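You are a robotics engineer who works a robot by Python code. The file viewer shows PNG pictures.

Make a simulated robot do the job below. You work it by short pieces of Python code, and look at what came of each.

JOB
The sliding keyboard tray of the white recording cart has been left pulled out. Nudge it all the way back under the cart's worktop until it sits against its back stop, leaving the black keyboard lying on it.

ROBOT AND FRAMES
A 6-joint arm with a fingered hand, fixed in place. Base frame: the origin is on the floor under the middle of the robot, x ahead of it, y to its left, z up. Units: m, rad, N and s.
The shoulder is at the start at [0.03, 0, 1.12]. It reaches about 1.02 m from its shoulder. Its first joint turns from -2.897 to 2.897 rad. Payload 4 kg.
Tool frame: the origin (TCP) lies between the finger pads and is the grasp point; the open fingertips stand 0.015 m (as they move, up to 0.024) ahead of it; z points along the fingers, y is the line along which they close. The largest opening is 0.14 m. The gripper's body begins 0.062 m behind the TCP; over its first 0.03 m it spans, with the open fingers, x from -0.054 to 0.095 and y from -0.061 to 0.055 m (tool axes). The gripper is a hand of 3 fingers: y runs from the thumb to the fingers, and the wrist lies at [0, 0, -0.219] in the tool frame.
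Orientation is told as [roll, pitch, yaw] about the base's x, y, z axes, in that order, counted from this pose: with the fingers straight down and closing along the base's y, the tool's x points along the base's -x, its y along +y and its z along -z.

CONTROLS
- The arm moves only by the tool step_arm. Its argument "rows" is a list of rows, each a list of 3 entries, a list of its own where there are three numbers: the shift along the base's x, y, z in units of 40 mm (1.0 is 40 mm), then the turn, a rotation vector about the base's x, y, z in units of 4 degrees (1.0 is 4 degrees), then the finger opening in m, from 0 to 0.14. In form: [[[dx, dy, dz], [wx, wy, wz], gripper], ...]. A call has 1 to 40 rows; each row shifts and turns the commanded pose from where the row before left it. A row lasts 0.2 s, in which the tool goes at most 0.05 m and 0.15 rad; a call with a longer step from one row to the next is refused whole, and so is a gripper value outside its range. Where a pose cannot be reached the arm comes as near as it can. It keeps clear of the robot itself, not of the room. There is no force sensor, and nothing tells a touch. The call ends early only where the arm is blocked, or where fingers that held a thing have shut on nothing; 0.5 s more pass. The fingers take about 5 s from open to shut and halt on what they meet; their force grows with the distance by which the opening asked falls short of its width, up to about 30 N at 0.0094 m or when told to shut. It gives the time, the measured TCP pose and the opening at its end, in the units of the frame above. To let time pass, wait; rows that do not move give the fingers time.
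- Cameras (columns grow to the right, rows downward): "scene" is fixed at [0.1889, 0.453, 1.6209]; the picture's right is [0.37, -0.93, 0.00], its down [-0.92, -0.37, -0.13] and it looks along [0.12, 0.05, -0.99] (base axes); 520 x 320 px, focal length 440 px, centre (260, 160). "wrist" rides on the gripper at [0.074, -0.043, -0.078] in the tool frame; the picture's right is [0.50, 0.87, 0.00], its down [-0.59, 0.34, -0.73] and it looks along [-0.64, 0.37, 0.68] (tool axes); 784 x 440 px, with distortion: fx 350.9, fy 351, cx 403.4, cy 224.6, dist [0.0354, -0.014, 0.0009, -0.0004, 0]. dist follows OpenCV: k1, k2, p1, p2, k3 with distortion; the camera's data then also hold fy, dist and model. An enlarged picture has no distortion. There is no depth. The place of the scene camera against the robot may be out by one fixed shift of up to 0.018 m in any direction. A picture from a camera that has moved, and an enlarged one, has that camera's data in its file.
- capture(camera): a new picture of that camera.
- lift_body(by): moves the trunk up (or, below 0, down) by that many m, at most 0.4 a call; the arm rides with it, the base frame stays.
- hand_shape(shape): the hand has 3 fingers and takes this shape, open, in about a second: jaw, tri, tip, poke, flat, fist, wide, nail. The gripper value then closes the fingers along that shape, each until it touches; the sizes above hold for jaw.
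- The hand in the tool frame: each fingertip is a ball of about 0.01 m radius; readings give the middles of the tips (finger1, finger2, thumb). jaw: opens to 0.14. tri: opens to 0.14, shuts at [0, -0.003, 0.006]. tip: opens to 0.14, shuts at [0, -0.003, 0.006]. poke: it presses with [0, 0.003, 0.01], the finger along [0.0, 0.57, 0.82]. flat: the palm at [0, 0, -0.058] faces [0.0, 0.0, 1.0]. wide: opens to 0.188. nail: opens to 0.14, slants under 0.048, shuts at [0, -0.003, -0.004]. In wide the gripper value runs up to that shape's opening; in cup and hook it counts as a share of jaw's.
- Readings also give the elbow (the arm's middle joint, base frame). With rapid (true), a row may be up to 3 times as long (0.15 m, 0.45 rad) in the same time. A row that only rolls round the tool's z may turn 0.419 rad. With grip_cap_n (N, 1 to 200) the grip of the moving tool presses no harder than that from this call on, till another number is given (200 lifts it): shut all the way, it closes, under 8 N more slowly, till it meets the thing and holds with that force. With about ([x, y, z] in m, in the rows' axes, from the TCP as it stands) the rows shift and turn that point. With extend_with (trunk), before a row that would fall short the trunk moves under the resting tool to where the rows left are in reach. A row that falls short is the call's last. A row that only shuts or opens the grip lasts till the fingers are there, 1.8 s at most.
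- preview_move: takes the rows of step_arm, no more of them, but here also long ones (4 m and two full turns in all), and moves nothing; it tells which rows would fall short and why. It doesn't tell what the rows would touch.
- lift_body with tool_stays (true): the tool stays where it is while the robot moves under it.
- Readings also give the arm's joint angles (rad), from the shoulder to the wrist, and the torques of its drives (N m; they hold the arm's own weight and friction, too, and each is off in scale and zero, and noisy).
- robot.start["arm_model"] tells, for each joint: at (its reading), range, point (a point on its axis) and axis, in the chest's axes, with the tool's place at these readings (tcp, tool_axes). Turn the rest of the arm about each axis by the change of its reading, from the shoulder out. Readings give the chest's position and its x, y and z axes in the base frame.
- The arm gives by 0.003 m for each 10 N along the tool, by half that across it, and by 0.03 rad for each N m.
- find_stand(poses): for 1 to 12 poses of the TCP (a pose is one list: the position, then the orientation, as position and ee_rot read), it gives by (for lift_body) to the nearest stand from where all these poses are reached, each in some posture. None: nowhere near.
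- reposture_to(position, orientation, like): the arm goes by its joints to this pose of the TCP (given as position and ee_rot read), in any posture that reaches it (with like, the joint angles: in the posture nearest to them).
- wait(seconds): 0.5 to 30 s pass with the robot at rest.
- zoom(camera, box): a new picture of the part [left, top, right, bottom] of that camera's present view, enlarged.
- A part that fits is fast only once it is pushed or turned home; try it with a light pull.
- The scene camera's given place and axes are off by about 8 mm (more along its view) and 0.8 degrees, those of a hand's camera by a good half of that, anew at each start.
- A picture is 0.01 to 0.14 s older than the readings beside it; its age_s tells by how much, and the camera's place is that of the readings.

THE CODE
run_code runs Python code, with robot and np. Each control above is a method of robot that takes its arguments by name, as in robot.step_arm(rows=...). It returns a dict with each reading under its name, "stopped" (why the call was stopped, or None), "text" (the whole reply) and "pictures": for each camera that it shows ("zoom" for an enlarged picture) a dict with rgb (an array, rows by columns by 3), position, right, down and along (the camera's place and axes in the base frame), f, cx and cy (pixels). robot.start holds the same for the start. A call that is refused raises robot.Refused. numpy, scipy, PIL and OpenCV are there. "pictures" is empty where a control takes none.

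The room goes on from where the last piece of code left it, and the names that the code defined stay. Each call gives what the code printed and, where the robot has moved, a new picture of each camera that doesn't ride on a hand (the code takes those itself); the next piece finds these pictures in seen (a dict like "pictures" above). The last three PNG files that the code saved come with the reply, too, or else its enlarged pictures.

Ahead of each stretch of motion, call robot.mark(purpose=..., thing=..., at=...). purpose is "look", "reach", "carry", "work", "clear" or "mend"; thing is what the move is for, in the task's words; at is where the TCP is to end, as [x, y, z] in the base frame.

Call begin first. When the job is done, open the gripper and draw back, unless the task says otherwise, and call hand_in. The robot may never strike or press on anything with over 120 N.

Request:
begin()

```text
The code runs in /workdir/runs/start0.
time_s: 0.0
position: [0.3119, 0.354, 1.0185]
ee_rot: [-0.002, -0.001, 0.001]
width: 0.14
shape: jaw
fingertips: [[0.0703, 0.0404, 0.006], [-0.0699, 0.0397, 0.0052], [0.0004, -0.0792, 0.0059]]
joint angles: [-0.901, 0.298, 0.0, 2.32, 0.0, 1.571, -0.67]
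joint torques: [0.49, -15.8, -0.48, -6.77, 0.0, -0.19, 0.12]
elbow: [0.095, 0.0841, 1.4703]
trunk travel left (down, up): [-0.119, 0.471]
chest position: [0.0001, 0.0004, 1.1183]
chest axes: [[1.0, 0.0, -0.0001], [0.0, 1.0, -0.0002], [0.0001, 0.0002, 1.0]]
at 0 s; pictures: scene
```

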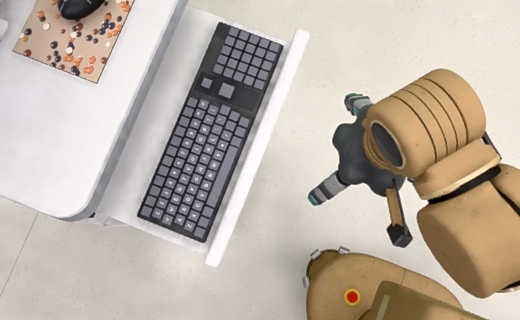

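```python
from PIL import Image
import cv2
print(robot.start.keys())
print(robot.start['arm_model'])
s=robot.capture(camera='scene'); w=robot.capture(camera='wrist')
ps=s['pictures']['scene']; pw=w['pictures']['wrist']
for p in (ps,pw): print({k:v for k,v in p.items() if k!='rgb'})
Image.fromarray(ps['rgb']).resize((1560,960),Image.LANCZOS).save('s0.png')
Image.fromarray(pw['rgb']).resize((1568,880),Image.LANCZOS).save('w0.png')
```

```text
dict_keys(['stopped', 'text', 'time_s', 'position', 'ee_rot', 'width', 'shape', 'fingertips', 'joint angles', 'joint torques', 'elbow', 'trunk travel left (down, up)', 'chest position', 'chest axes', 'pictures', 'arm_model'])
{'at': [-0.90024, 0.29793, 0.0, 2.31989, 0.0, 1.5708, -0.67073], 'range': [[-2.86234, 2.86234], [-0.90757, 1.46608], [0.0, 0.0], [0.48869, 2.9147], [-2.86234, 2.86234], [-2.00713, 2.00713], [-3.00197, 3.00197]], 'point': [[0.0299, -0.0002, -0.1654], [0.0299, -0.0002, 0.0003], [0.0498, 0.0249, 0.1046], [0.0962, 0.0834, 0.3482], [0.2491, 0.2762, 0.1195], [0.3113, 0.3546, 0.1195], [0.3113, 0.3546, 0.0545]], 'axis': [[0.0001, 0.0002, -1.0], [0.0, 0.0, 0.0], [0.0, 0.0, 0.0], [0.0, 0.0, 0.0], [0.6215, 0.7834, 0.0002], [-0.7834, 0.6215, 0.0], [0.0002, 0.0002, -1.0]], 'slides': [False, False, False, False, False, False, False], 'tcp': [0.3113, 0.3546, -0.0995], 'tool_axes': [[-1.0, 0.0, -0.0002], [0.0, 1.0, 0.0002], [0.0002, 0.0002, -1.0]]}
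{'position': array([0.1889, 0.453 , 1.6209]), 'right': array([ 0.3716, -0.9284,  0.    ]), 'down': array([-0.9207, -0.3685, -0.1286]), 'along': array([ 0.1194,  0.0478, -0.9917]), 'f': 439.6, 'cx': 260.0, 'cy': 160.0, 'age_s': 0.11}
{'position': array([0.2375, 0.3125, 1.0971]), 'right': array([-5.001e-01,  8.659e-01, -2.000e-04]), 'down': array([0.5882, 0.3399, 0.7338]), 'along': array([ 0.6355,  0.3669, -0.6794]), 'f': 350.9, 'cx': 403.4, 'cy': 224.6, 'fy': 351.0, 'dist': array([ 0.0354, -0.014 ,  0.0009, -0.0004,  0.    ]), 'model': 'radial', 'age_s': 0.1}
at 0 s; pictures: s0.png, w0.png
```

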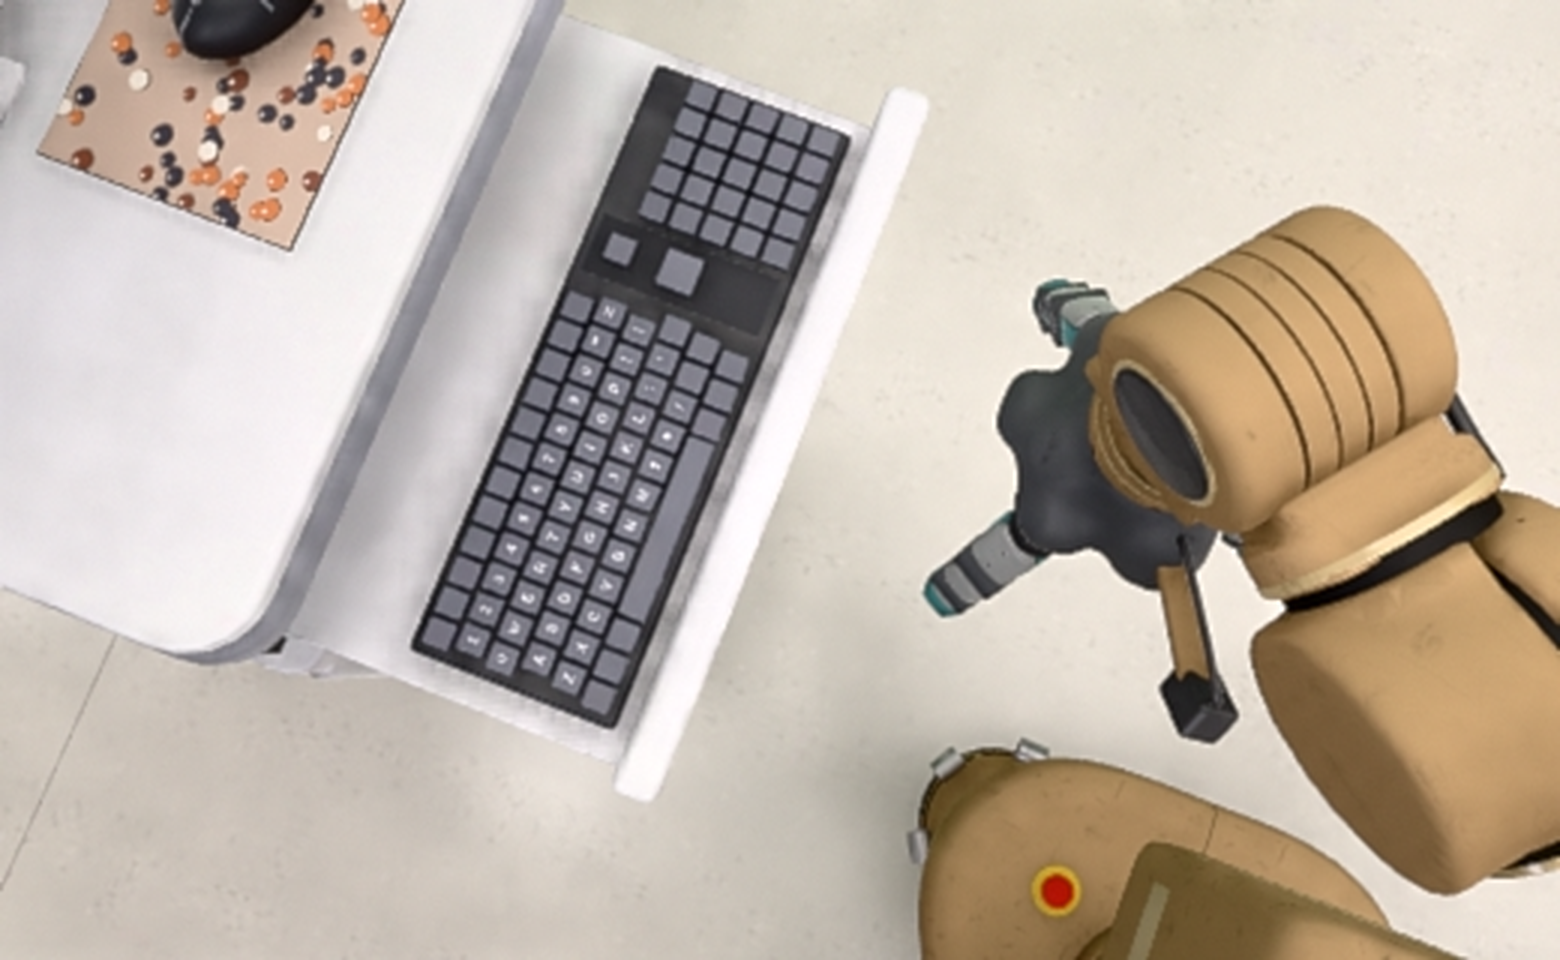

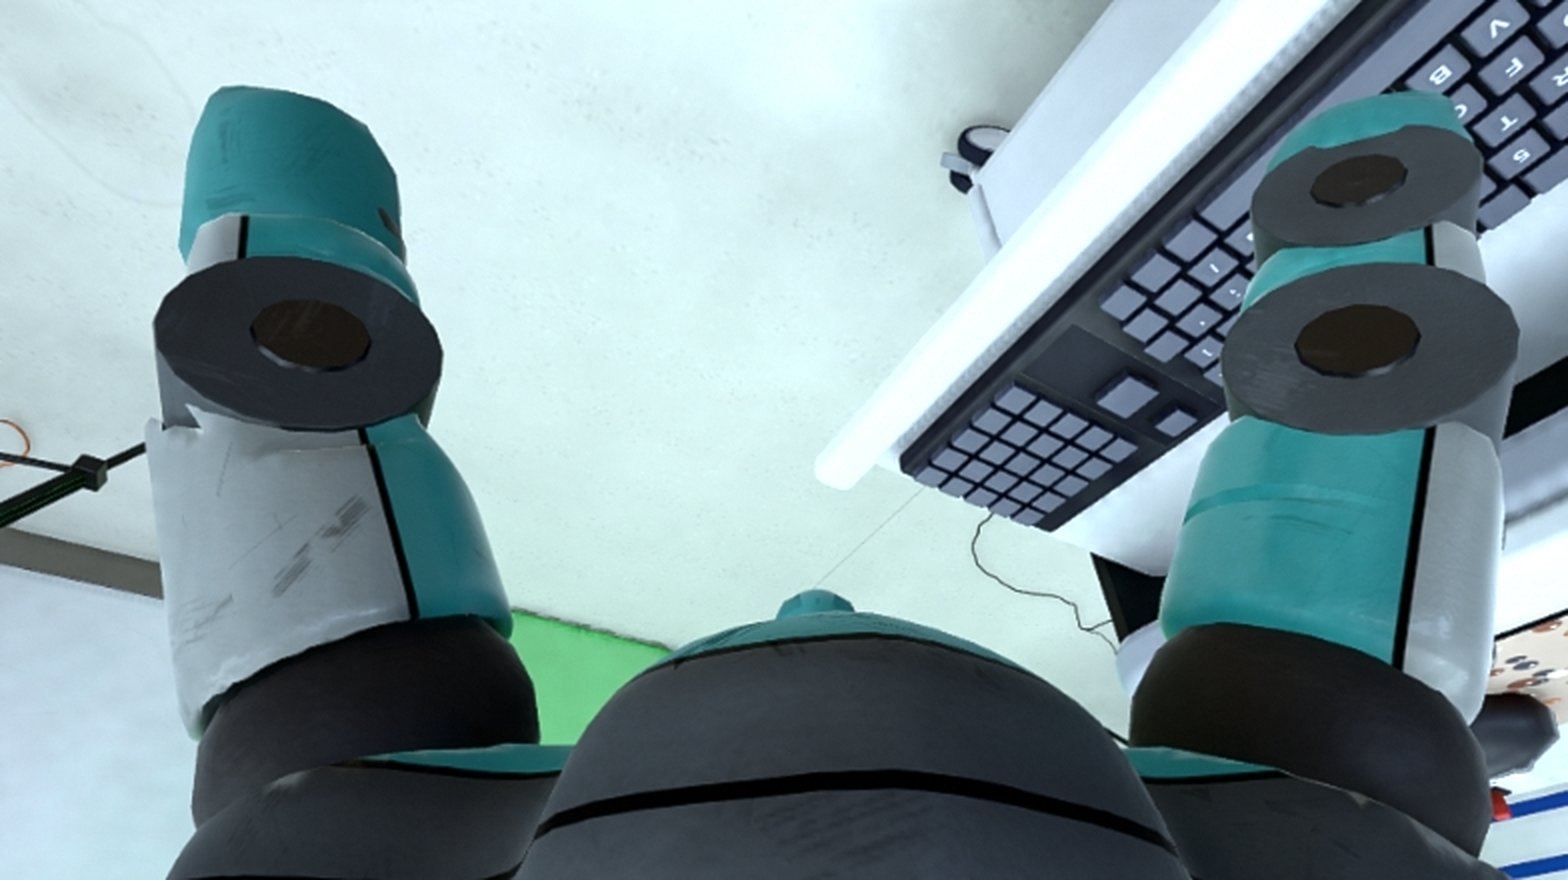

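```python
Z={}
for n,cam,box in [('a','scene',[170,0,330,110]),('b','scene',[50,170,240,290]),('c','wrist',[380,120,640,340])]:
    r=robot.zoom(camera=cam,box=box); p=r['pictures']['zoom']; Z[n]=p
    print(n,p['rgb'].shape,{k:v for k,v in p.items() if k!='rgb'})
    Image.fromarray(p['rgb']).save(f'z{n}.png')
```

```text
a (320, 520, 3) {'position': array([0.1889, 0.453 , 1.6209]), 'right': array([ 0.3716, -0.9284,  0.    ]), 'down': array([-0.9207, -0.3685, -0.1286]), 'along': array([ 0.1194,  0.0478, -0.9917]), 'f': 1278.8, 'cx': 289.1, 'cy': 465.5, 'age_s': 0.11}
b (320, 520, 3) {'position': array([0.1889, 0.453 , 1.6209]), 'right': array([ 0.3716, -0.9284,  0.    ]), 'down': array([-0.9207, -0.3685, -0.1286]), 'along': array([ 0.1194,  0.0478, -0.9917]), 'f': 1172.3, 'cx': 566.7, 'cy': -26.7, 'age_s': 0.11}
c (443, 784, 3) {'position': array([0.2375, 0.3125, 1.0971]), 'right': array([-5.001e-01,  8.659e-01, -2.000e-04]), 'down': array([0.5882, 0.3399, 0.7338]), 'along': array([ 0.6355,  0.3669, -0.6794]), 'f': 710.2, 'cx': 179.1, 'cy': 211.0, 'age_s': 0.1}
at 0 s; pictures: za.png, zb.png, zc.png
```

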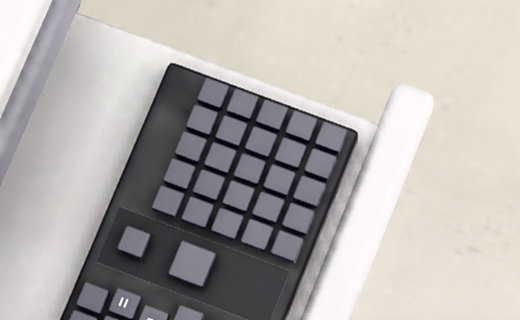

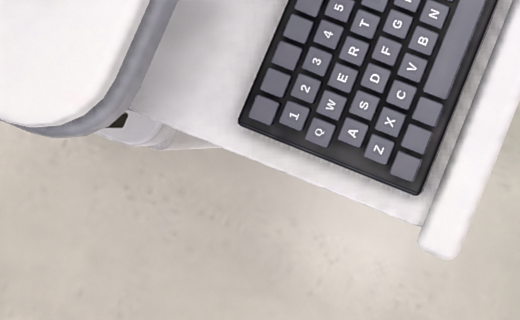

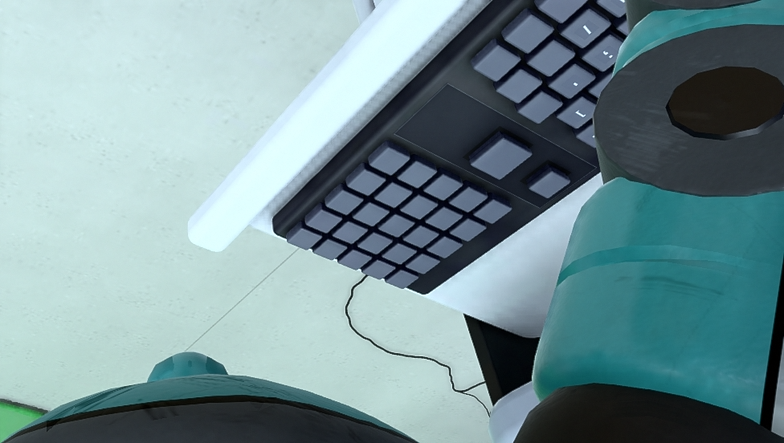

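```python
def ray(p,u,v):
    if 'dist' in p:
        K=np.array([[p['f'],0,p['cx']],[0,p['fy'],p['cy']],[0,0,1]])
        x,y=cv2.undistortPoints(np.array([[[u,v]]],float),K,np.array(p['dist']))[0,0]
    else: x,y=(u-p['cx'])/p['f'],(v-p['cy'])/p['f']
    d=np.array(p['along'])+x*np.array(p['right'])+y*np.array(p['down'])
    return np.array(p['position']),d/np.linalg.norm(d)
def tri(*rs):
    A=np.zeros((3,3));b=np.zeros(3)
    for o,d in rs:
        M=np.eye(3)-np.outer(d,d);A+=M;b+=M@o
    X=np.linalg.solve(A,b)
    return X.round(4),[round(float(np.linalg.norm(np.cross(X-o,d))),4) for o,d in rs]
def atz(p,u,v,z,ax=2):
    o,d=ray(p,u,v);return (o+d*(z-o[ax])/d[ax]).round(4)
a,b,c=Z['a'],Z['b'],Z['c']
for n,pa,pc in [('bigkey',(192,263),(501,157)),('smallkey',(133,241),(550,182)),('np_frontleft',(287,246),(389,159)),('np_backleft',(167,201),(493,210)),('np_frontright',(331,137),(304,239)),('np backright',(212,93),(401,279)),('lipend',(415,92),(205,243))]:
    print(n,tri(ray(a,*pa),ray(c,*pc)))
print('B',tri(ray(b,424,41),ray(pw,1441/2,75/2)))
print('V',tri(ray(b,413,67),ray(pw,1497/2,27/2)))
print('5',tri(ray(b,339,7),ray(pw,1522/2,155/2)))
for n,cam,box in [('d','wrist',[390,150,500,260]),('e','wrist',[660,140,784,440]),('f','wrist',[450,0,700,140])]:
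    r=robot.zoom(camera=cam,box=box); p=r['pictures']['zoom']; Z[n]=p
    Image.fromarray(p['rgb']).save(f'z{n}.png')
```

```text
bigkey (array([0.3845, 0.6019, 0.8067]), [0.0031, 0.0031])
smallkey (array([0.3845, 0.6437, 0.8051]), [0.0028, 0.0028])
np_frontleft (array([0.418 , 0.5491, 0.8059]), [0.0038, 0.0038])
np_backleft (array([0.418 , 0.6336, 0.805 ]), [0.0029, 0.0029])
np_frontright (array([0.4987, 0.5507, 0.8043]), [0.0043, 0.0043])
np backright (array([0.4991, 0.6352, 0.803 ]), [0.003, 0.003])
lipend (array([0.5591, 0.513 , 0.7795]), [0.0055, 0.0055])
B (array([0.2064, 0.5656, 0.8155]), [0.0005, 0.0005])
V (array([0.1875, 0.5658, 0.8152]), [0.0009, 0.0009])
5 (array([0.2062, 0.6299, 0.8117]), [0.0004, 0.0004])
at 0 s; pictures: zd.png, ze.png, zf.png
```

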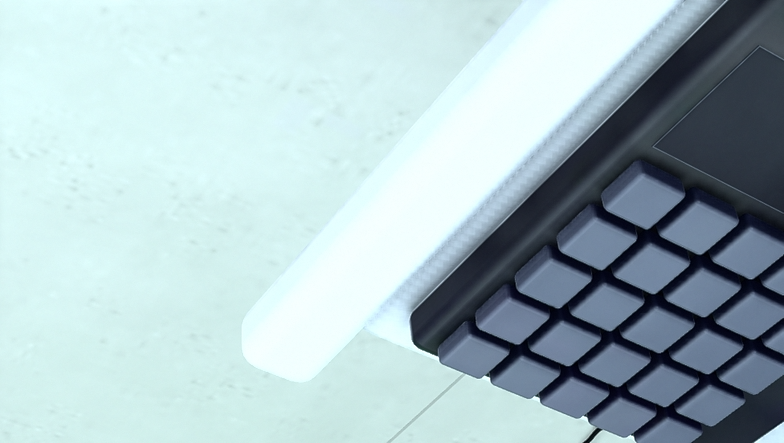

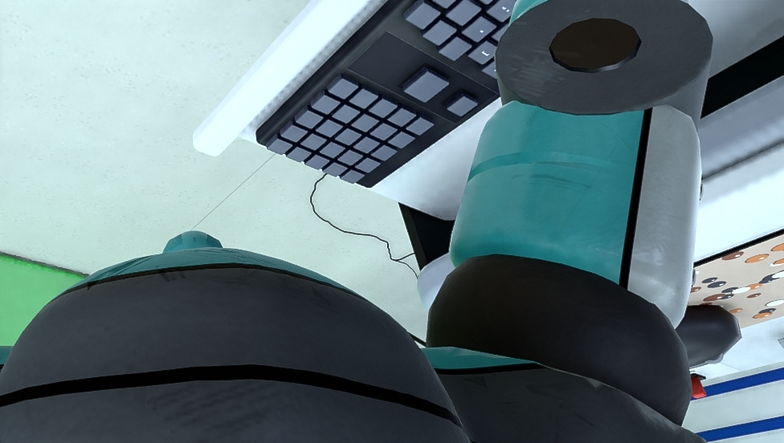

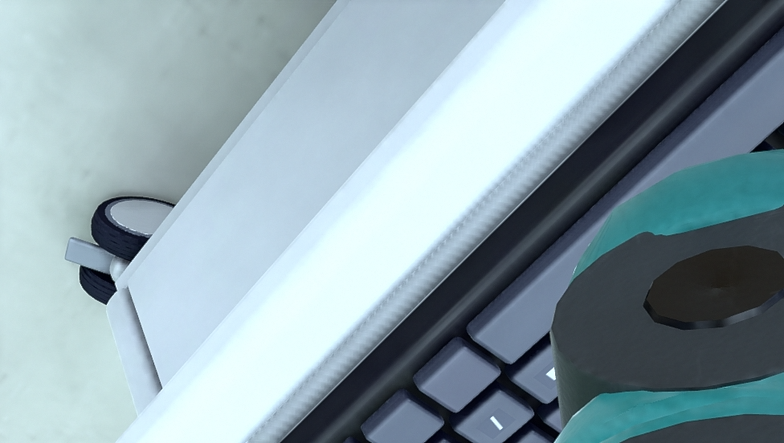

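```python
def enh(rgb,lo,hi,sc=2):
    x=np.clip((rgb.astype(float)-lo)/(hi-lo),0,1)*255
    im=Image.fromarray(x.astype(np.uint8)); return im.resize((im.width*sc,im.height*sc),Image.LANCZOS)
enh(Z['d']['rgb'][:,:,0],190,255).save('e1.png')
for n,cam,box in [('g','scene',[260,15,340,65]),('h','scene',[170,225,250,275])]:
    r=robot.zoom(camera=cam,box=box); p=r['pictures']['zoom']; Z[n]=p
    enh(p['rgb'],170,255).save(f'z{n}.png')
```

```text
at 0 s; pictures: e1.png, zg.png, zh.png
```

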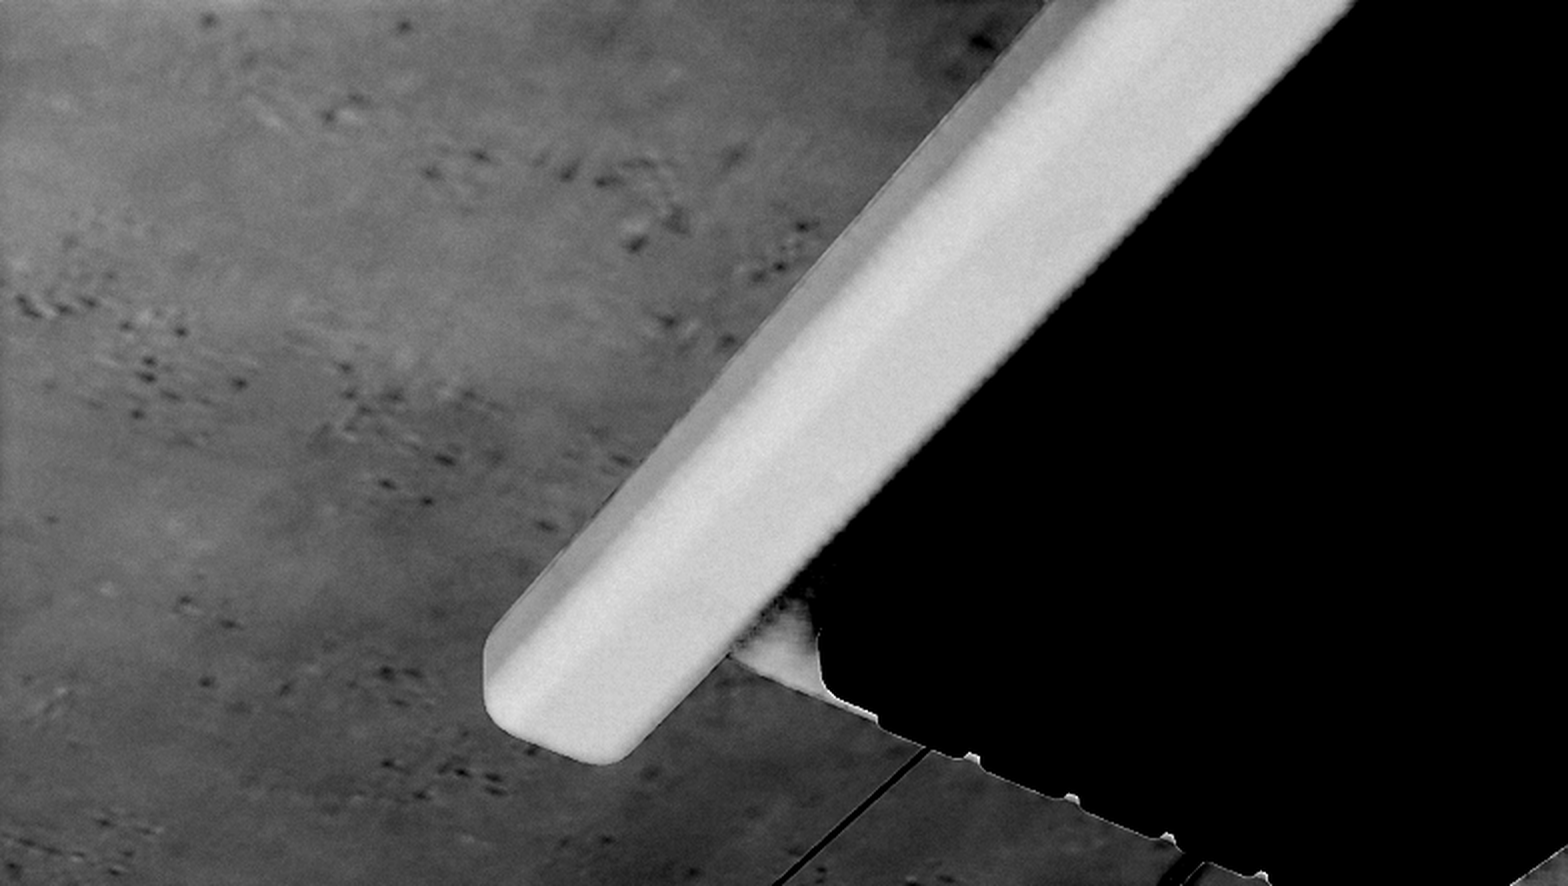

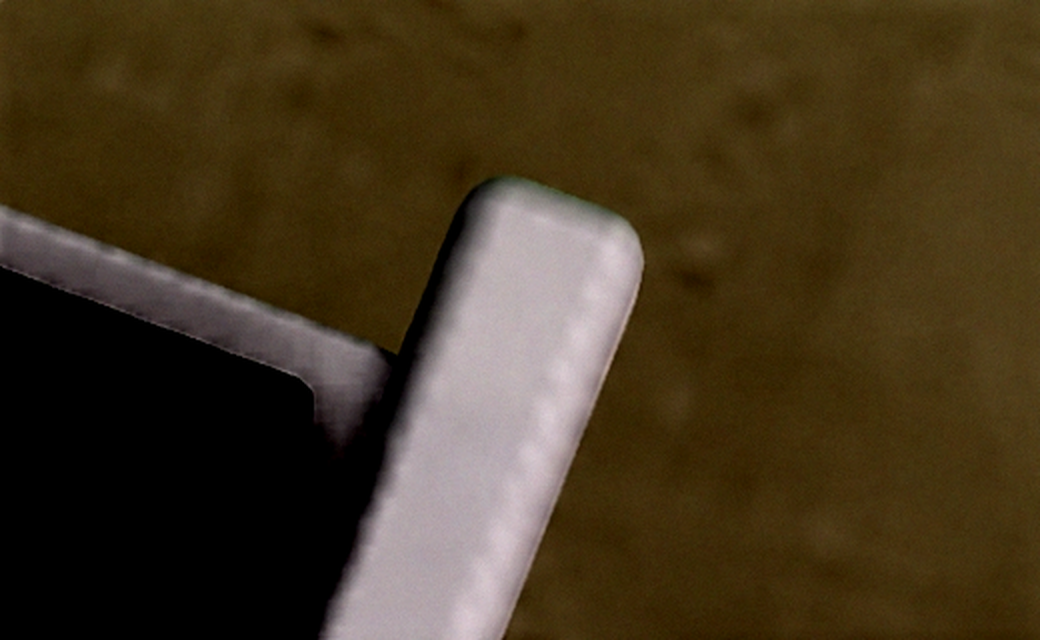

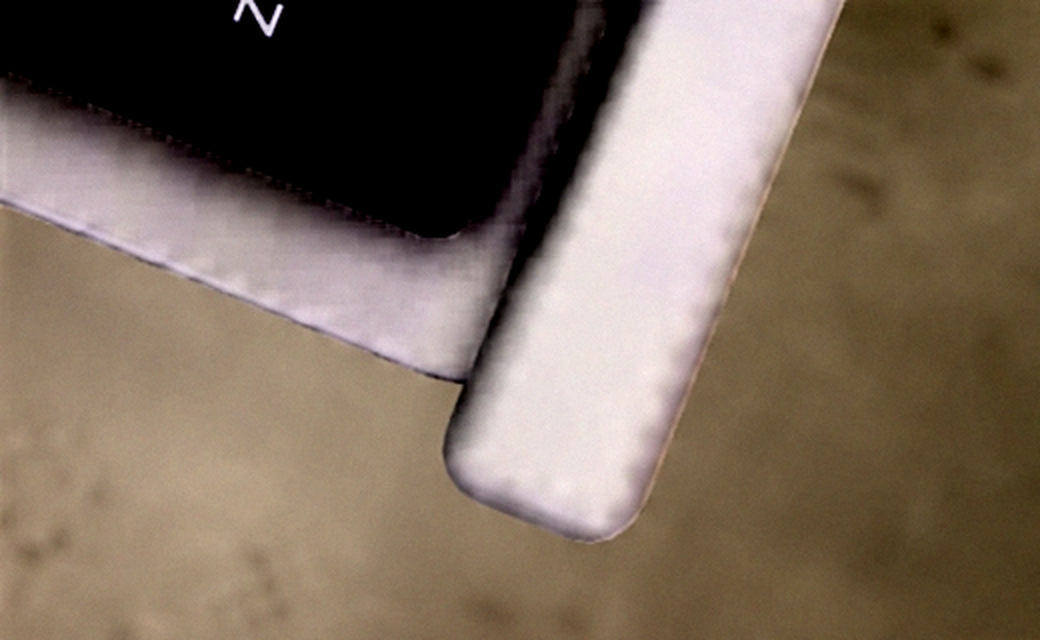

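```python
d,g,h,e,f=Z['d'],Z['g'],Z['h'],Z['e'],Z['f']
print('lip end top mid',tri(ray(g,565/2,200/2),ray(d,555/2,752/2)))
print('tray edge/lip',tri(ray(g,398/2,355/2),ray(d,730/2,655/2)))
print('kbd corner',tri(ray(g,308/2,385/2),ray(d,826/2,688/2)))
for z in (0.78,0.79,0.80):
    print(z,'scene front',atz(g,640/2,280/2,z),atz(g,505/2,636/2,z),atz(h,843/2,2/2,z),atz(h,645/2,505/2,z))
    print(z,'scene back',atz(g,455/2,215/2,z),atz(g,398/2,355/2,z),atz(h,467/2,383/2,z))
    print(z,'ends',atz(g,565/2,195/2,z),atz(h,530/2,525/2,z))
def slope(p,u,v):
    o,dd=ray(p,u,v);return dd[2]/dd[1]
for n,pts in [('low',[(495,630),(1045,2)]),('mid1',[(490,690),(1105,2)]),('mid2',[(530,730),(1200,20)]),('back',[(632,752),(1352,2)])]:
    print(n,[ (round(slope(d,u/2,v/2),4), atz(d,u/2,v/2,0.50,1),atz(d,u/2,v/2,0.525,1)) for u,v in pts])
print([ (round(slope(f,u,v),4), atz(f,u,v,0.50,1)) for u,v in [(118,441),(505,1)]])
print([ (round(slope(f,u,v),4), atz(f,u,v,0.525,1)) for u,v in [(245,441),(677,1)]])
# worktop
for z in (0.85,0.88,0.9,0.92,0.95):
    print(z,'wt top edge',atz(ps,535/3,0,z),atz(ps,270/3,590/3,z),'low',atz(ps,565/3,10/3,z),atz(ps,290/3,630/3,z),'pad',atz(ps,405/3,0,z),atz(ps,292/3,250/3,z))
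for n,(u,v) in dict(black_lo=(1540,368),black_hi=(1540,415),g2=(1540,490),white=(1540,535),pad=(1540,618)).items():
    print(n,slope(pw,u/2,v/2),atz(pw,u/2,v/2,0.70,1),atz(pw,u/2,v/2,0.73,1))
```

```text
lip end top mid (array([0.5586, 0.513 , 0.7852]), [0.0056, 0.0056])
tray edge/lip (array([0.5267, 0.5281, 0.781 ]), [0.0058, 0.0058])
kbd corner (array([0.5124, 0.5373, 0.7947]), [0.0048, 0.0048])
0.78 scene front [0.5576 0.4941 0.78  ] [0.4959 0.4929 0.78  ] [0.1573 0.4908 0.78  ] [0.0792 0.4902 0.78  ]
0.78 scene back [0.5568 0.5248 0.78  ] [0.5321 0.5248 0.78  ] [0.0857 0.5211 0.78  ]
0.78 ends [0.5662 0.51   0.78  ] [0.0703 0.5047 0.78  ]
0.79 scene front [0.5532 0.4936 0.79  ] [0.4922 0.4924 0.79  ] [0.1577 0.4904 0.79  ] [0.0805 0.4897 0.79  ]
0.79 scene back [0.5524 0.524  0.79  ] [0.528 0.524 0.79 ] [0.0869 0.5203 0.79  ]
0.79 ends [0.5617 0.5093 0.79  ] [0.0717 0.5041 0.79  ]
0.8 scene front [0.5488 0.4931 0.8   ] [0.4886 0.4919 0.8   ] [0.158  0.4899 0.8   ] [0.0818 0.4893 0.8   ]
0.8 scene back [0.548  0.5231 0.8   ] [0.524  0.5231 0.8   ] [0.0881 0.5195 0.8   ]
0.8 ends [0.5573 0.5087 0.8   ] [0.0731 0.5035 0.8   ]
low [(np.float64(-1.748), array([0.5464, 0.5   , 0.7694]), array([0.5876, 0.525 , 0.7257])), (np.float64(-1.7491), array([0.397 , 0.5   , 0.7691]), array([0.4183, 0.525 , 0.7254]))]
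mid1 [(np.float64(-1.6827), array([0.5483, 0.5   , 0.7816]), array([0.5898, 0.525 , 0.7395])), (np.float64(-1.6844), array([0.3871, 0.5   , 0.7813]), array([0.407 , 0.525 , 0.7392]))]
mid2 [(np.float64(-1.5869), array([0.5359, 0.5   , 0.7996]), array([0.5757, 0.525 , 0.7599])), (np.float64(-1.5758), array([0.3736, 0.5   , 0.8016]), array([0.3917, 0.525 , 0.7622]))]
back [(np.float64(-1.4523), array([0.5073, 0.5   , 0.8248]), array([0.5433, 0.525 , 0.7885])), (np.float64(-1.4618), array([0.353, 0.5  , 0.823]), array([0.3684, 0.525 , 0.7865]))]
[(np.float64(-1.7438), array([0.3813, 0.5   , 0.7701])), (np.float64(-1.743), array([0.2297, 0.5   , 0.7703]))]
[(np.float64(-1.4531), array([0.3529, 0.525 , 0.7883])), (np.float64(-1.4494), array([0.2094, 0.525 , 0.7891]))]
0.85 wt top edge [0.5034 0.7421 0.85  ] [0.1112 0.7422 0.85  ] low [0.5043 0.7223 0.85  ] [0.0944 0.7218 0.85  ] pad [0.4735 0.8168 0.85  ] [0.3022 0.8154 0.85  ]
0.88 wt top edge [0.4912 0.7309 0.88  ] [0.1142 0.731  0.88  ] low [0.492  0.7119 0.88  ] [0.0981 0.7113 0.88  ] pad [0.4624 0.8026 0.88  ] [0.2978 0.8013 0.88  ]
0.9 wt top edge [0.483  0.7234 0.9   ] [0.1162 0.7235 0.9   ] low [0.4838 0.7049 0.9   ] [0.1005 0.7043 0.9   ] pad [0.455  0.7932 0.9   ] [0.2949 0.7919 0.9   ]
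0.92 wt top edge [0.4748 0.7159 0.92  ] [0.1182 0.716  0.92  ] low [0.4756 0.6979 0.92  ] [0.103  0.6974 0.92  ] pad [0.4477 0.7838 0.92  ] [0.2919 0.7825 0.92  ]
0.95 wt top edge [0.4626 0.7046 0.95  ] [0.1212 0.7047 0.95  ] low [0.4634 0.6874 0.95  ] [0.1066 0.6869 0.95  ] pad [0.4366 0.7696 0.95  ] [0.2875 0.7684 0.95  ]
black_lo -0.6285257594384639 [0.2554 0.7    0.8535] [0.2568 0.73   0.8347]
black_hi -0.5783031987049497 [0.2672 0.7    0.873 ] [0.2695 0.73   0.8557]
g2 -0.501856249385414 [0.2852 0.7    0.9026] [0.2889 0.73   0.8876]
white -0.4580380547685942 [0.2955 0.7    0.9196] [0.3    0.73   0.9059]
pad -0.380954093732205 [0.3136 0.7    0.9495] [0.3195 0.73   0.9381]
at 0 s; pictures: none, as the robot has not moved
```

```python
from scipy.spatial.transform import Rotation as Rot
def proj(p,X):
    v=np.array(X)-p['position'];x,y,z=v@p['right'],v@p['down'],v@p['along']
    if 'dist' in p:
        K=np.array([[p['f'],0,p['cx']],[0,p['fy'],p['cy']],[0,0,1]])
        return cv2.projectPoints(np.array([[x,y,z]]),np.zeros(3),np.zeros(3),K,np.array(p['dist']))[0].ravel()
    return np.array([p['cx']+p['f']*x/z,p['cy']+p['f']*y/z])
print(proj(ps,[0.2416,0.3944,1.0125])*3,proj(ps,[0.3818,0.3937,1.013])*3,proj(ps,pw['position'])*3)
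print('wheel',atz(f,125,240,0.04),'base corner',atz(f,128,290,0.12),atz(f,345,2,0.12),atz(f,162,390,0.12))
P0=np.array(robot.start['position']);P1=np.array([0.316,0.435,0.79])
N=26
t=np.linspace(0,1,N+1);sm=t*t*(3-2*t)
C=np.array([0.315,0.37,0.80])
path=np.array([(1-u)**2*P0+2*u*(1-u)*C+u*u*P1 for u in sm])
ang=78*sm
rows=[[list((path[i+1]-path[i])/0.04),[(ang[i+1]-ang[i])/4,0,0],float(max(0,0.14*(1-(i+1)/(N-2))))] for i in range(N)]
r=robot.preview_move(rows=rows);print(r['text'])
r=robot.preview_move(rows=rows+[[[0,1,0],[0,0,0],0]]*9);print(r['text']);print(r.keys())
r=robot.zoom(camera='scene',box=[60,190,140,240]);Z['i']=r['pictures']['zoom'];enh(Z['i']['rgb'],0,255).save('zi.png')
r=robot.zoom(camera='wrist',box=[510,250,610,350]);Z['j']=r['pictures']['zoom'];enh(Z['j']['rgb'],0,200).save('zj.png')
```

```text
[940.79121363 591.51539395] [1048.2586366   315.79871644] [1157.67958857  669.19313462]
wheel [0.5241 0.7783 0.04  ] base corner [0.537  0.7758 0.12  ] [0.2755 0.768  0.12  ] [0.6001 0.8721 0.12  ]
would fall short: row 11, 12, 13, 14, 15, 16, 17, 18, 19, 20, 21, 22 (row 11: joint 3 at its end (1 is at the shoulder); short by 0.009 m and 0.035 rad; no clear posture reaches the last pose from here; with extend_with the robot looks for a place from which the rows are in reach)
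fingertips at the last pose, as now bent (base frame): [[0.246, 0.45, 0.83], [0.386, 0.45, 0.83], [0.316, 0.425, 0.712]]
would fall short: row 11, 12, 13, 14, 15, 16, 17, 18, 19, 20, 21, 22 (row 11: joint 3 at its end (1 is at the shoulder); short by 0.009 m and 0.035 rad; the last pose is in reach with the trunk moved by -0.05 m; with extend_with the robot looks for a place from which the rows are in reach)
fingertips at the last pose, as now bent (base frame): [[0.246, 0.81, 0.83], [0.386, 0.81, 0.83], [0.316, 0.785, 0.712]]
dict_keys(['stopped', 'text', 'would fall short', 'fingertips at the last pose, as now bent (base frame)', 'pictures'])
at 0 s; pictures: scene, zi.png, zj.png
```

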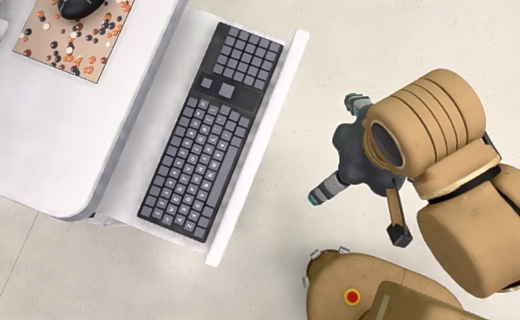

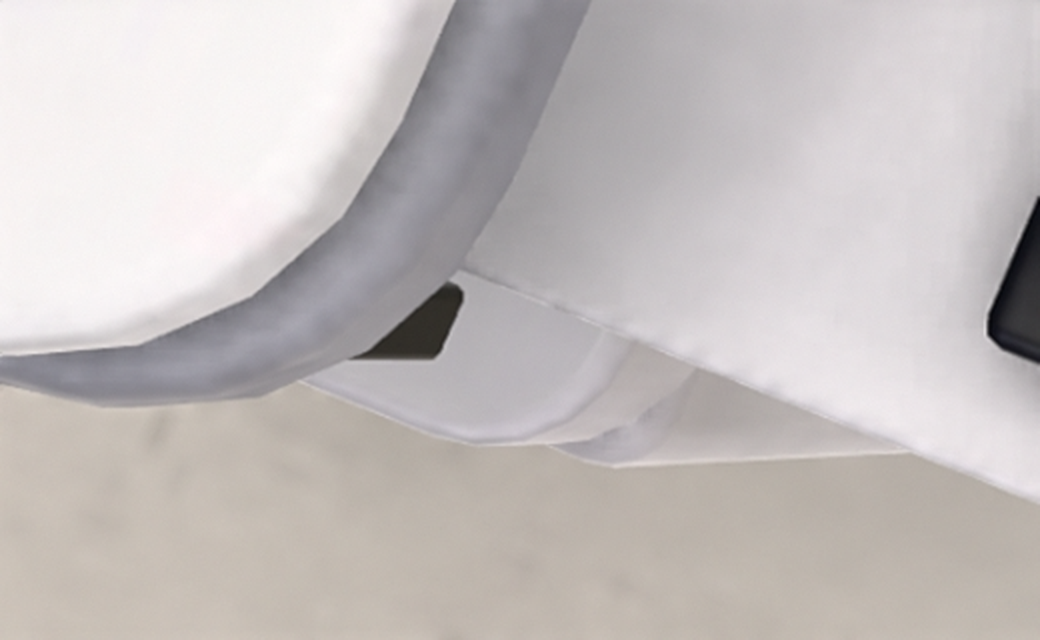

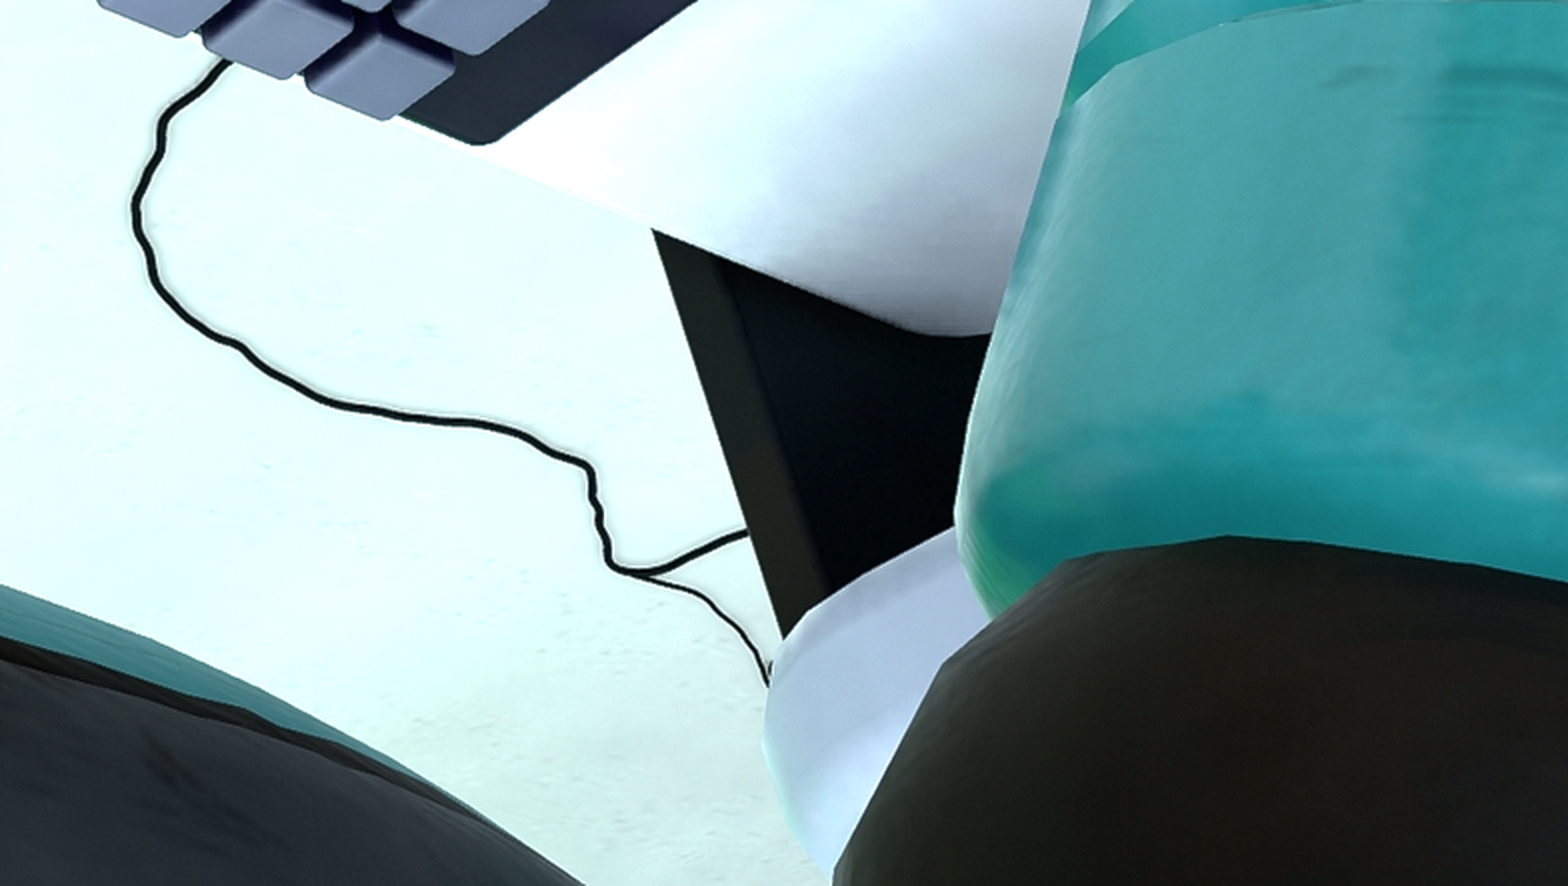

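```python
i_,j_=Z['i'],Z['j']
print('tray right edge',[atz(j_,u/2,v/2,0.785) for u,v in [(500,165),(655,230),(880,322),(940,336),(990,333)]])
for x in (0.52,0.535,0.55):
    print(x,'panel outer',atz(j_,652/2,230/2,x,0),atz(j_,783/2,637/2,x,0),'inner',atz(j_,722/2,262/2,x,0),atz(j_,830/2,595/2,x,0))
for z in (0.6,0.7,0.75,0.78):
    print(z,'left panel',atz(i_,462/2,290/2,z),atz(i_,438/2,358/2,z),'shelf front',atz(i_,625/2,340/2,z),atz(i_,690/2,370/2,z),'side',atz(i_,310/2,385/2,z))
R0=np.diag([-1.,1,-1])
def Rth(th): return Rot.from_rotvec([np.radians(th),0,0]).as_matrix()@R0
def ik(P,th,zs):
    R=Rth(th);W=np.array(P)-0.219*R[:,2]-np.array([0.03,0,zs])
    r=np.hypot(*W[:2])-0.1;z=W[2];D=np.hypot(r,z);a1,a2=0.364,0.336
    base=np.arctan2(r,z)
    q2=base-np.arccos((a1*a1+D*D-a2*a2)/(2*a1*D));q4=base+np.arccos((a2*a2+D*D-a1*a1)/(2*a2*D))
    az=np.arctan2(W[1],W[0]);q6=np.arccos(R[:,2]@[np.cos(az),np.sin(az),0])
    return np.round([-az,q2,q4,q4-q2,q6],3)
print(ik(P0,0,1.1186))
for zs in (1.04,1.02,1.005):
    print(zs)
    for y,th in [(0.445,30),(0.445,35),(0.48,38),(0.55,50),(0.65,68),(0.72,70),(0.78,70)]:
        print('  ',y,th,ik([0.32,y,0.79],th,zs))
print(robot.find_stand(poses=[[0.32,y,0.79,np.radians(th),0,0] for y,th in [(0.445,32),(0.48,38),(0.55,50),(0.65,68),(0.72,70),(0.76,70)]])['text'])
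```

```text
tray right edge [array([0.52 , 0.691, 0.785]), array([0.5207, 0.7282, 0.785 ]), array([0.5212, 0.7853, 0.785 ]), array([0.5189, 0.7984, 0.785 ]), array([0.5137, 0.8055, 0.785 ])]
0.52 panel outer [0.52   0.7264 0.786 ] [0.52   0.726  0.8627] inner [0.52   0.7431 0.787 ] [0.52   0.7416 0.8514]
0.535 panel outer [0.535  0.7484 0.7695] [0.535  0.7479 0.8503] inner [0.535  0.766  0.7705] [0.535  0.7644 0.8383]
0.55 panel outer [0.55   0.7704 0.753 ] [0.55   0.7699 0.8379] inner [0.55   0.7888 0.7541] [0.55   0.7871 0.8253]
0.6 left panel [0.0572 0.809  0.6   ] [0.0445 0.8079 0.6   ] shelf front [0.0599 0.778  0.6   ] [0.0594 0.7649 0.6   ] side [0.0316 0.8273 0.6   ]
0.7 left panel [0.0701 0.7741 0.7   ] [0.0586 0.7731 0.7   ] shelf front [0.0726 0.7462 0.7   ] [0.0721 0.7344 0.7   ] side [0.047  0.7906 0.7   ]
0.75 left panel [0.0765 0.7567 0.75  ] [0.0657 0.7558 0.75  ] shelf front [0.0789 0.7302 0.75  ] [0.0784 0.7191 0.75  ] side [0.0547 0.7723 0.75  ]
0.78 left panel [0.0804 0.7462 0.78  ] [0.07   0.7453 0.78  ] shelf front [0.0827 0.7207 0.78  ] [0.0822 0.7099 0.78  ] side [0.0593 0.7613 0.78  ]
[-0.898  0.298  2.321  2.023  1.571]
1.04
   0.445 30 [-0.858  0.764  2.865  2.101  1.183]
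   0.445 35 [-0.834  0.786  2.92   2.134  1.132]
   0.48 38 [-0.872  0.822  2.888  2.066  1.08 ]
   0.55 50 [-0.922  0.937  2.881  1.944  0.914]
   0.65 68 [-0.995  1.14   2.833  1.693  0.68 ]
   0.72 70 [-1.057  1.217  2.683  1.466  0.612]
   0.78 70 [-1.103  1.293  2.529  1.236  0.576]
1.02
   0.445 30 [-0.858  0.703  2.814  2.111  1.183]
   0.445 35 [-0.834  0.723  2.869  2.146  1.132]
   0.48 38 [-0.872  0.762  2.84   2.079  1.08 ]
   0.55 50 [-0.922  0.88   2.842  1.962  0.914]
   0.65 68 [-0.995  1.087  2.806  1.719  0.68 ]
   0.72 70 [-1.057  1.168  2.66   1.493  0.612]
   0.78 70 [-1.103  1.246  2.51   1.264  0.576]
1.005
   0.445 30 [-0.858  0.658  2.773  2.116  1.183]
   0.445 35 [-0.834  0.676  2.828  2.152  1.132]
   0.48 38 [-0.872  0.717  2.803  2.086  1.08 ]
   0.55 50 [-0.922  0.838  2.81   1.972  0.914]
   0.65 68 [-0.995  1.048  2.784  1.737  0.68 ]
   0.72 70 [-1.057  1.131  2.642  1.511  0.612]
   0.78 70 [-1.103  1.211  2.495  1.283  0.576]
by: -0.1
at 0 s; pictures: scene
```

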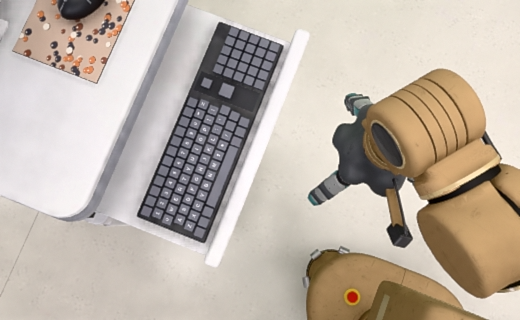

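```python
robot.mark(purpose='reach',thing='keyboard tray',at=[0.32,0.46,0.79])
r=robot.lift_body(by=-0.1);print(r['text'])
pw1=robot.capture(camera='wrist')['pictures']['wrist']
print({k:v for k,v in pw1.items() if k!='rgb'})
enh(pw1['rgb'],0,255).save('w1.png')
```

```text
time_s: 1.8
position: [0.3123, 0.3539, 0.9199]
ee_rot: [-0.002, -0.001, 0.001]
width: 0.14
shape: jaw
fingertips: [[0.0703, 0.0404, 0.006], [-0.0699, 0.0397, 0.0052], [0.0004, -0.0792, 0.0059]]
joint angles: [-0.899, 0.297, 0.0, 2.32, 0.0, 1.571, -0.672]
joint torques: [0.14, -15.92, -0.33, -6.47, -0.01, -0.26, 0.13]
elbow: [0.0975, 0.0819, 1.3663]
trunk travel left (down, up): [-0.019, 0.571]
chest position: [-0.0005, 0.0002, 1.0197]
chest axes: [[1.0, 0.0, -0.0002], [0.0, 1.0, -0.0002], [0.0002, 0.0002, 1.0]]
{'position': array([0.2372, 0.3118, 0.9975]), 'right': array([-4.996e-01,  8.663e-01,  4.000e-04]), 'down': array([0.5881, 0.3388, 0.7345]), 'along': array([ 0.6361,  0.3671, -0.6787]), 'f': 350.9, 'cx': 403.4, 'cy': 224.6, 'fy': 351.0, 'dist': array([ 0.0354, -0.014 ,  0.0009, -0.0004,  0.    ]), 'model': 'radial', 'age_s': 0.085}
at 2 s; pictures: scene, w1.png
```

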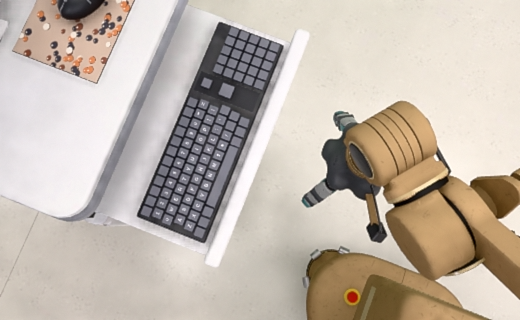

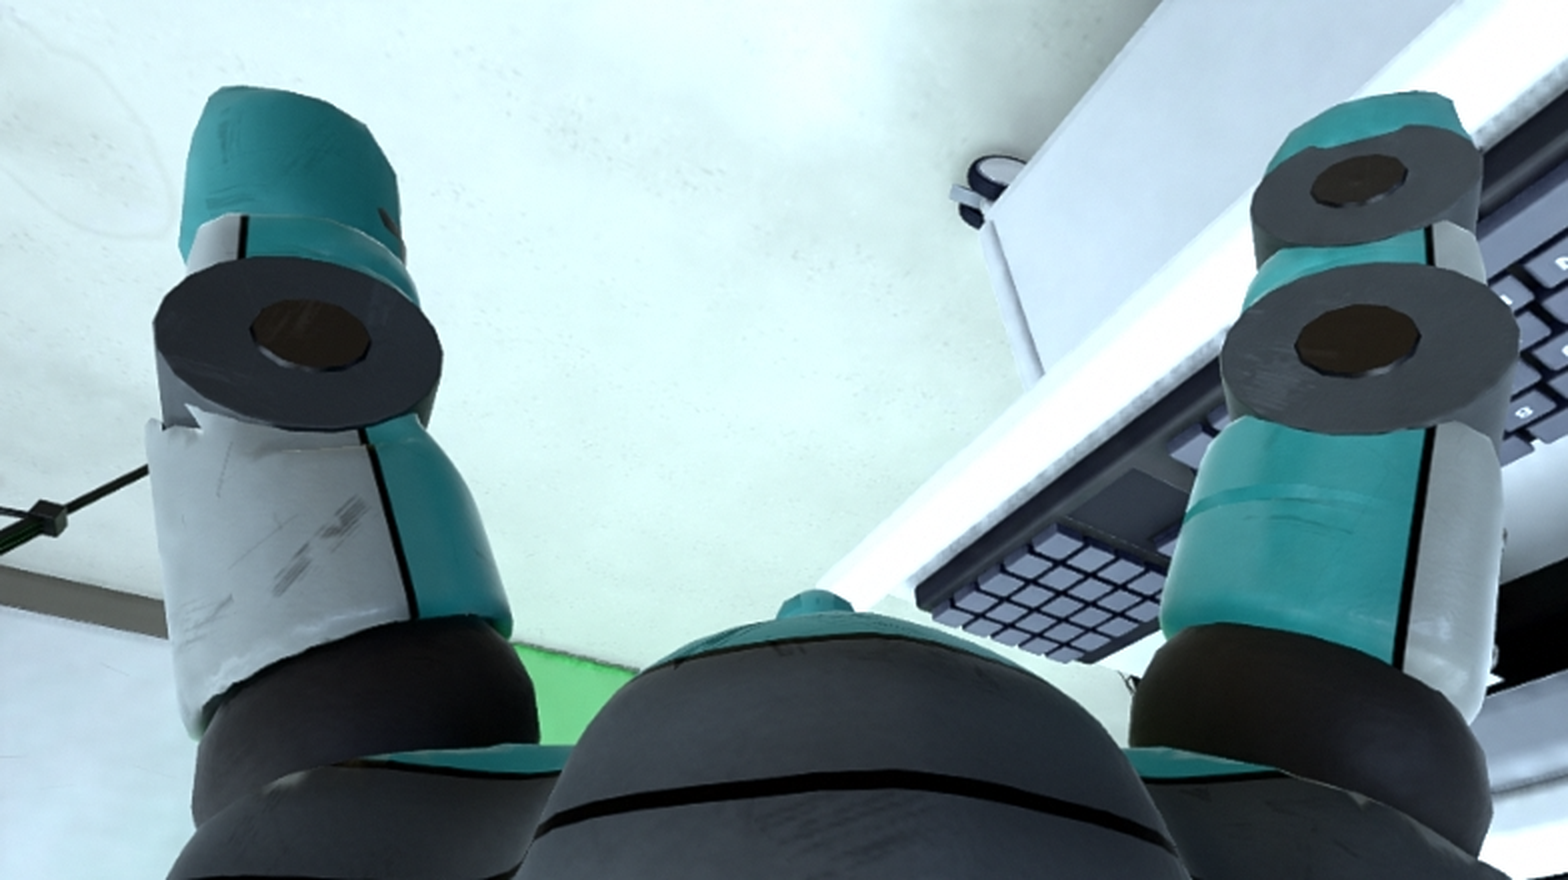

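```python
r=robot.zoom(camera='wrist',box=[400,200,600,340]);k_=r['pictures']['zoom'];enh(k_['rgb'],0,255).save('zk.png');enh(k_['rgb'][:,:,0],200,255).save('zk2.png')
r=robot.zoom(camera='wrist',box=[730,220,784,400]);l_=r['pictures']['zoom'];enh(l_['rgb'],0,200).save('zl.png')
def yz(p1,uv1,p2,uv2):
    o1,d1=ray(p1,*uv1);o2,d2=ray(p2,*uv2);s1=d1[2]/d1[1];s2=d2[2]/d2[1]
    y=(o2[2]-o1[2]+s1*o1[1]-s2*o2[1])/(s1-s2);return round(y,4),round(o1[2]+s1*(y-o1[1]),4),round(s1,3),round(s2,3)
print('low edge',yz(f,(118,441),pw1,(1030/2,390/2)),yz(f,(505,1),pw1,(1455/2,1)))
print('tray rear',yz(pw,(1540/2,368/2),pw1,(1540/2,565/2)))
print('wt under',yz(pw,(1540/2,415/2),pw1,(1540/2,672/2)))
print('key',tri(ray(c,389,159),ray(pw1,1058/2,546/2)))
```

```text
low edge (np.float64(0.4997), np.float64(0.7706), np.float64(-1.744), np.float64(-1.207)) (np.float64(0.5012), np.float64(0.7682), np.float64(-1.743), np.float64(-1.211))
tray rear (np.float64(0.8117), np.float64(0.7833), np.float64(-0.629), np.float64(-0.428))
wt under (np.float64(0.7179), np.float64(0.8627), np.float64(-0.578), np.float64(-0.332))
key (array([0.412 , 0.5467, 0.8097]), [0.0003, 0.0003])
at 2 s; pictures: zk.png, zk2.png, zl.png
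```

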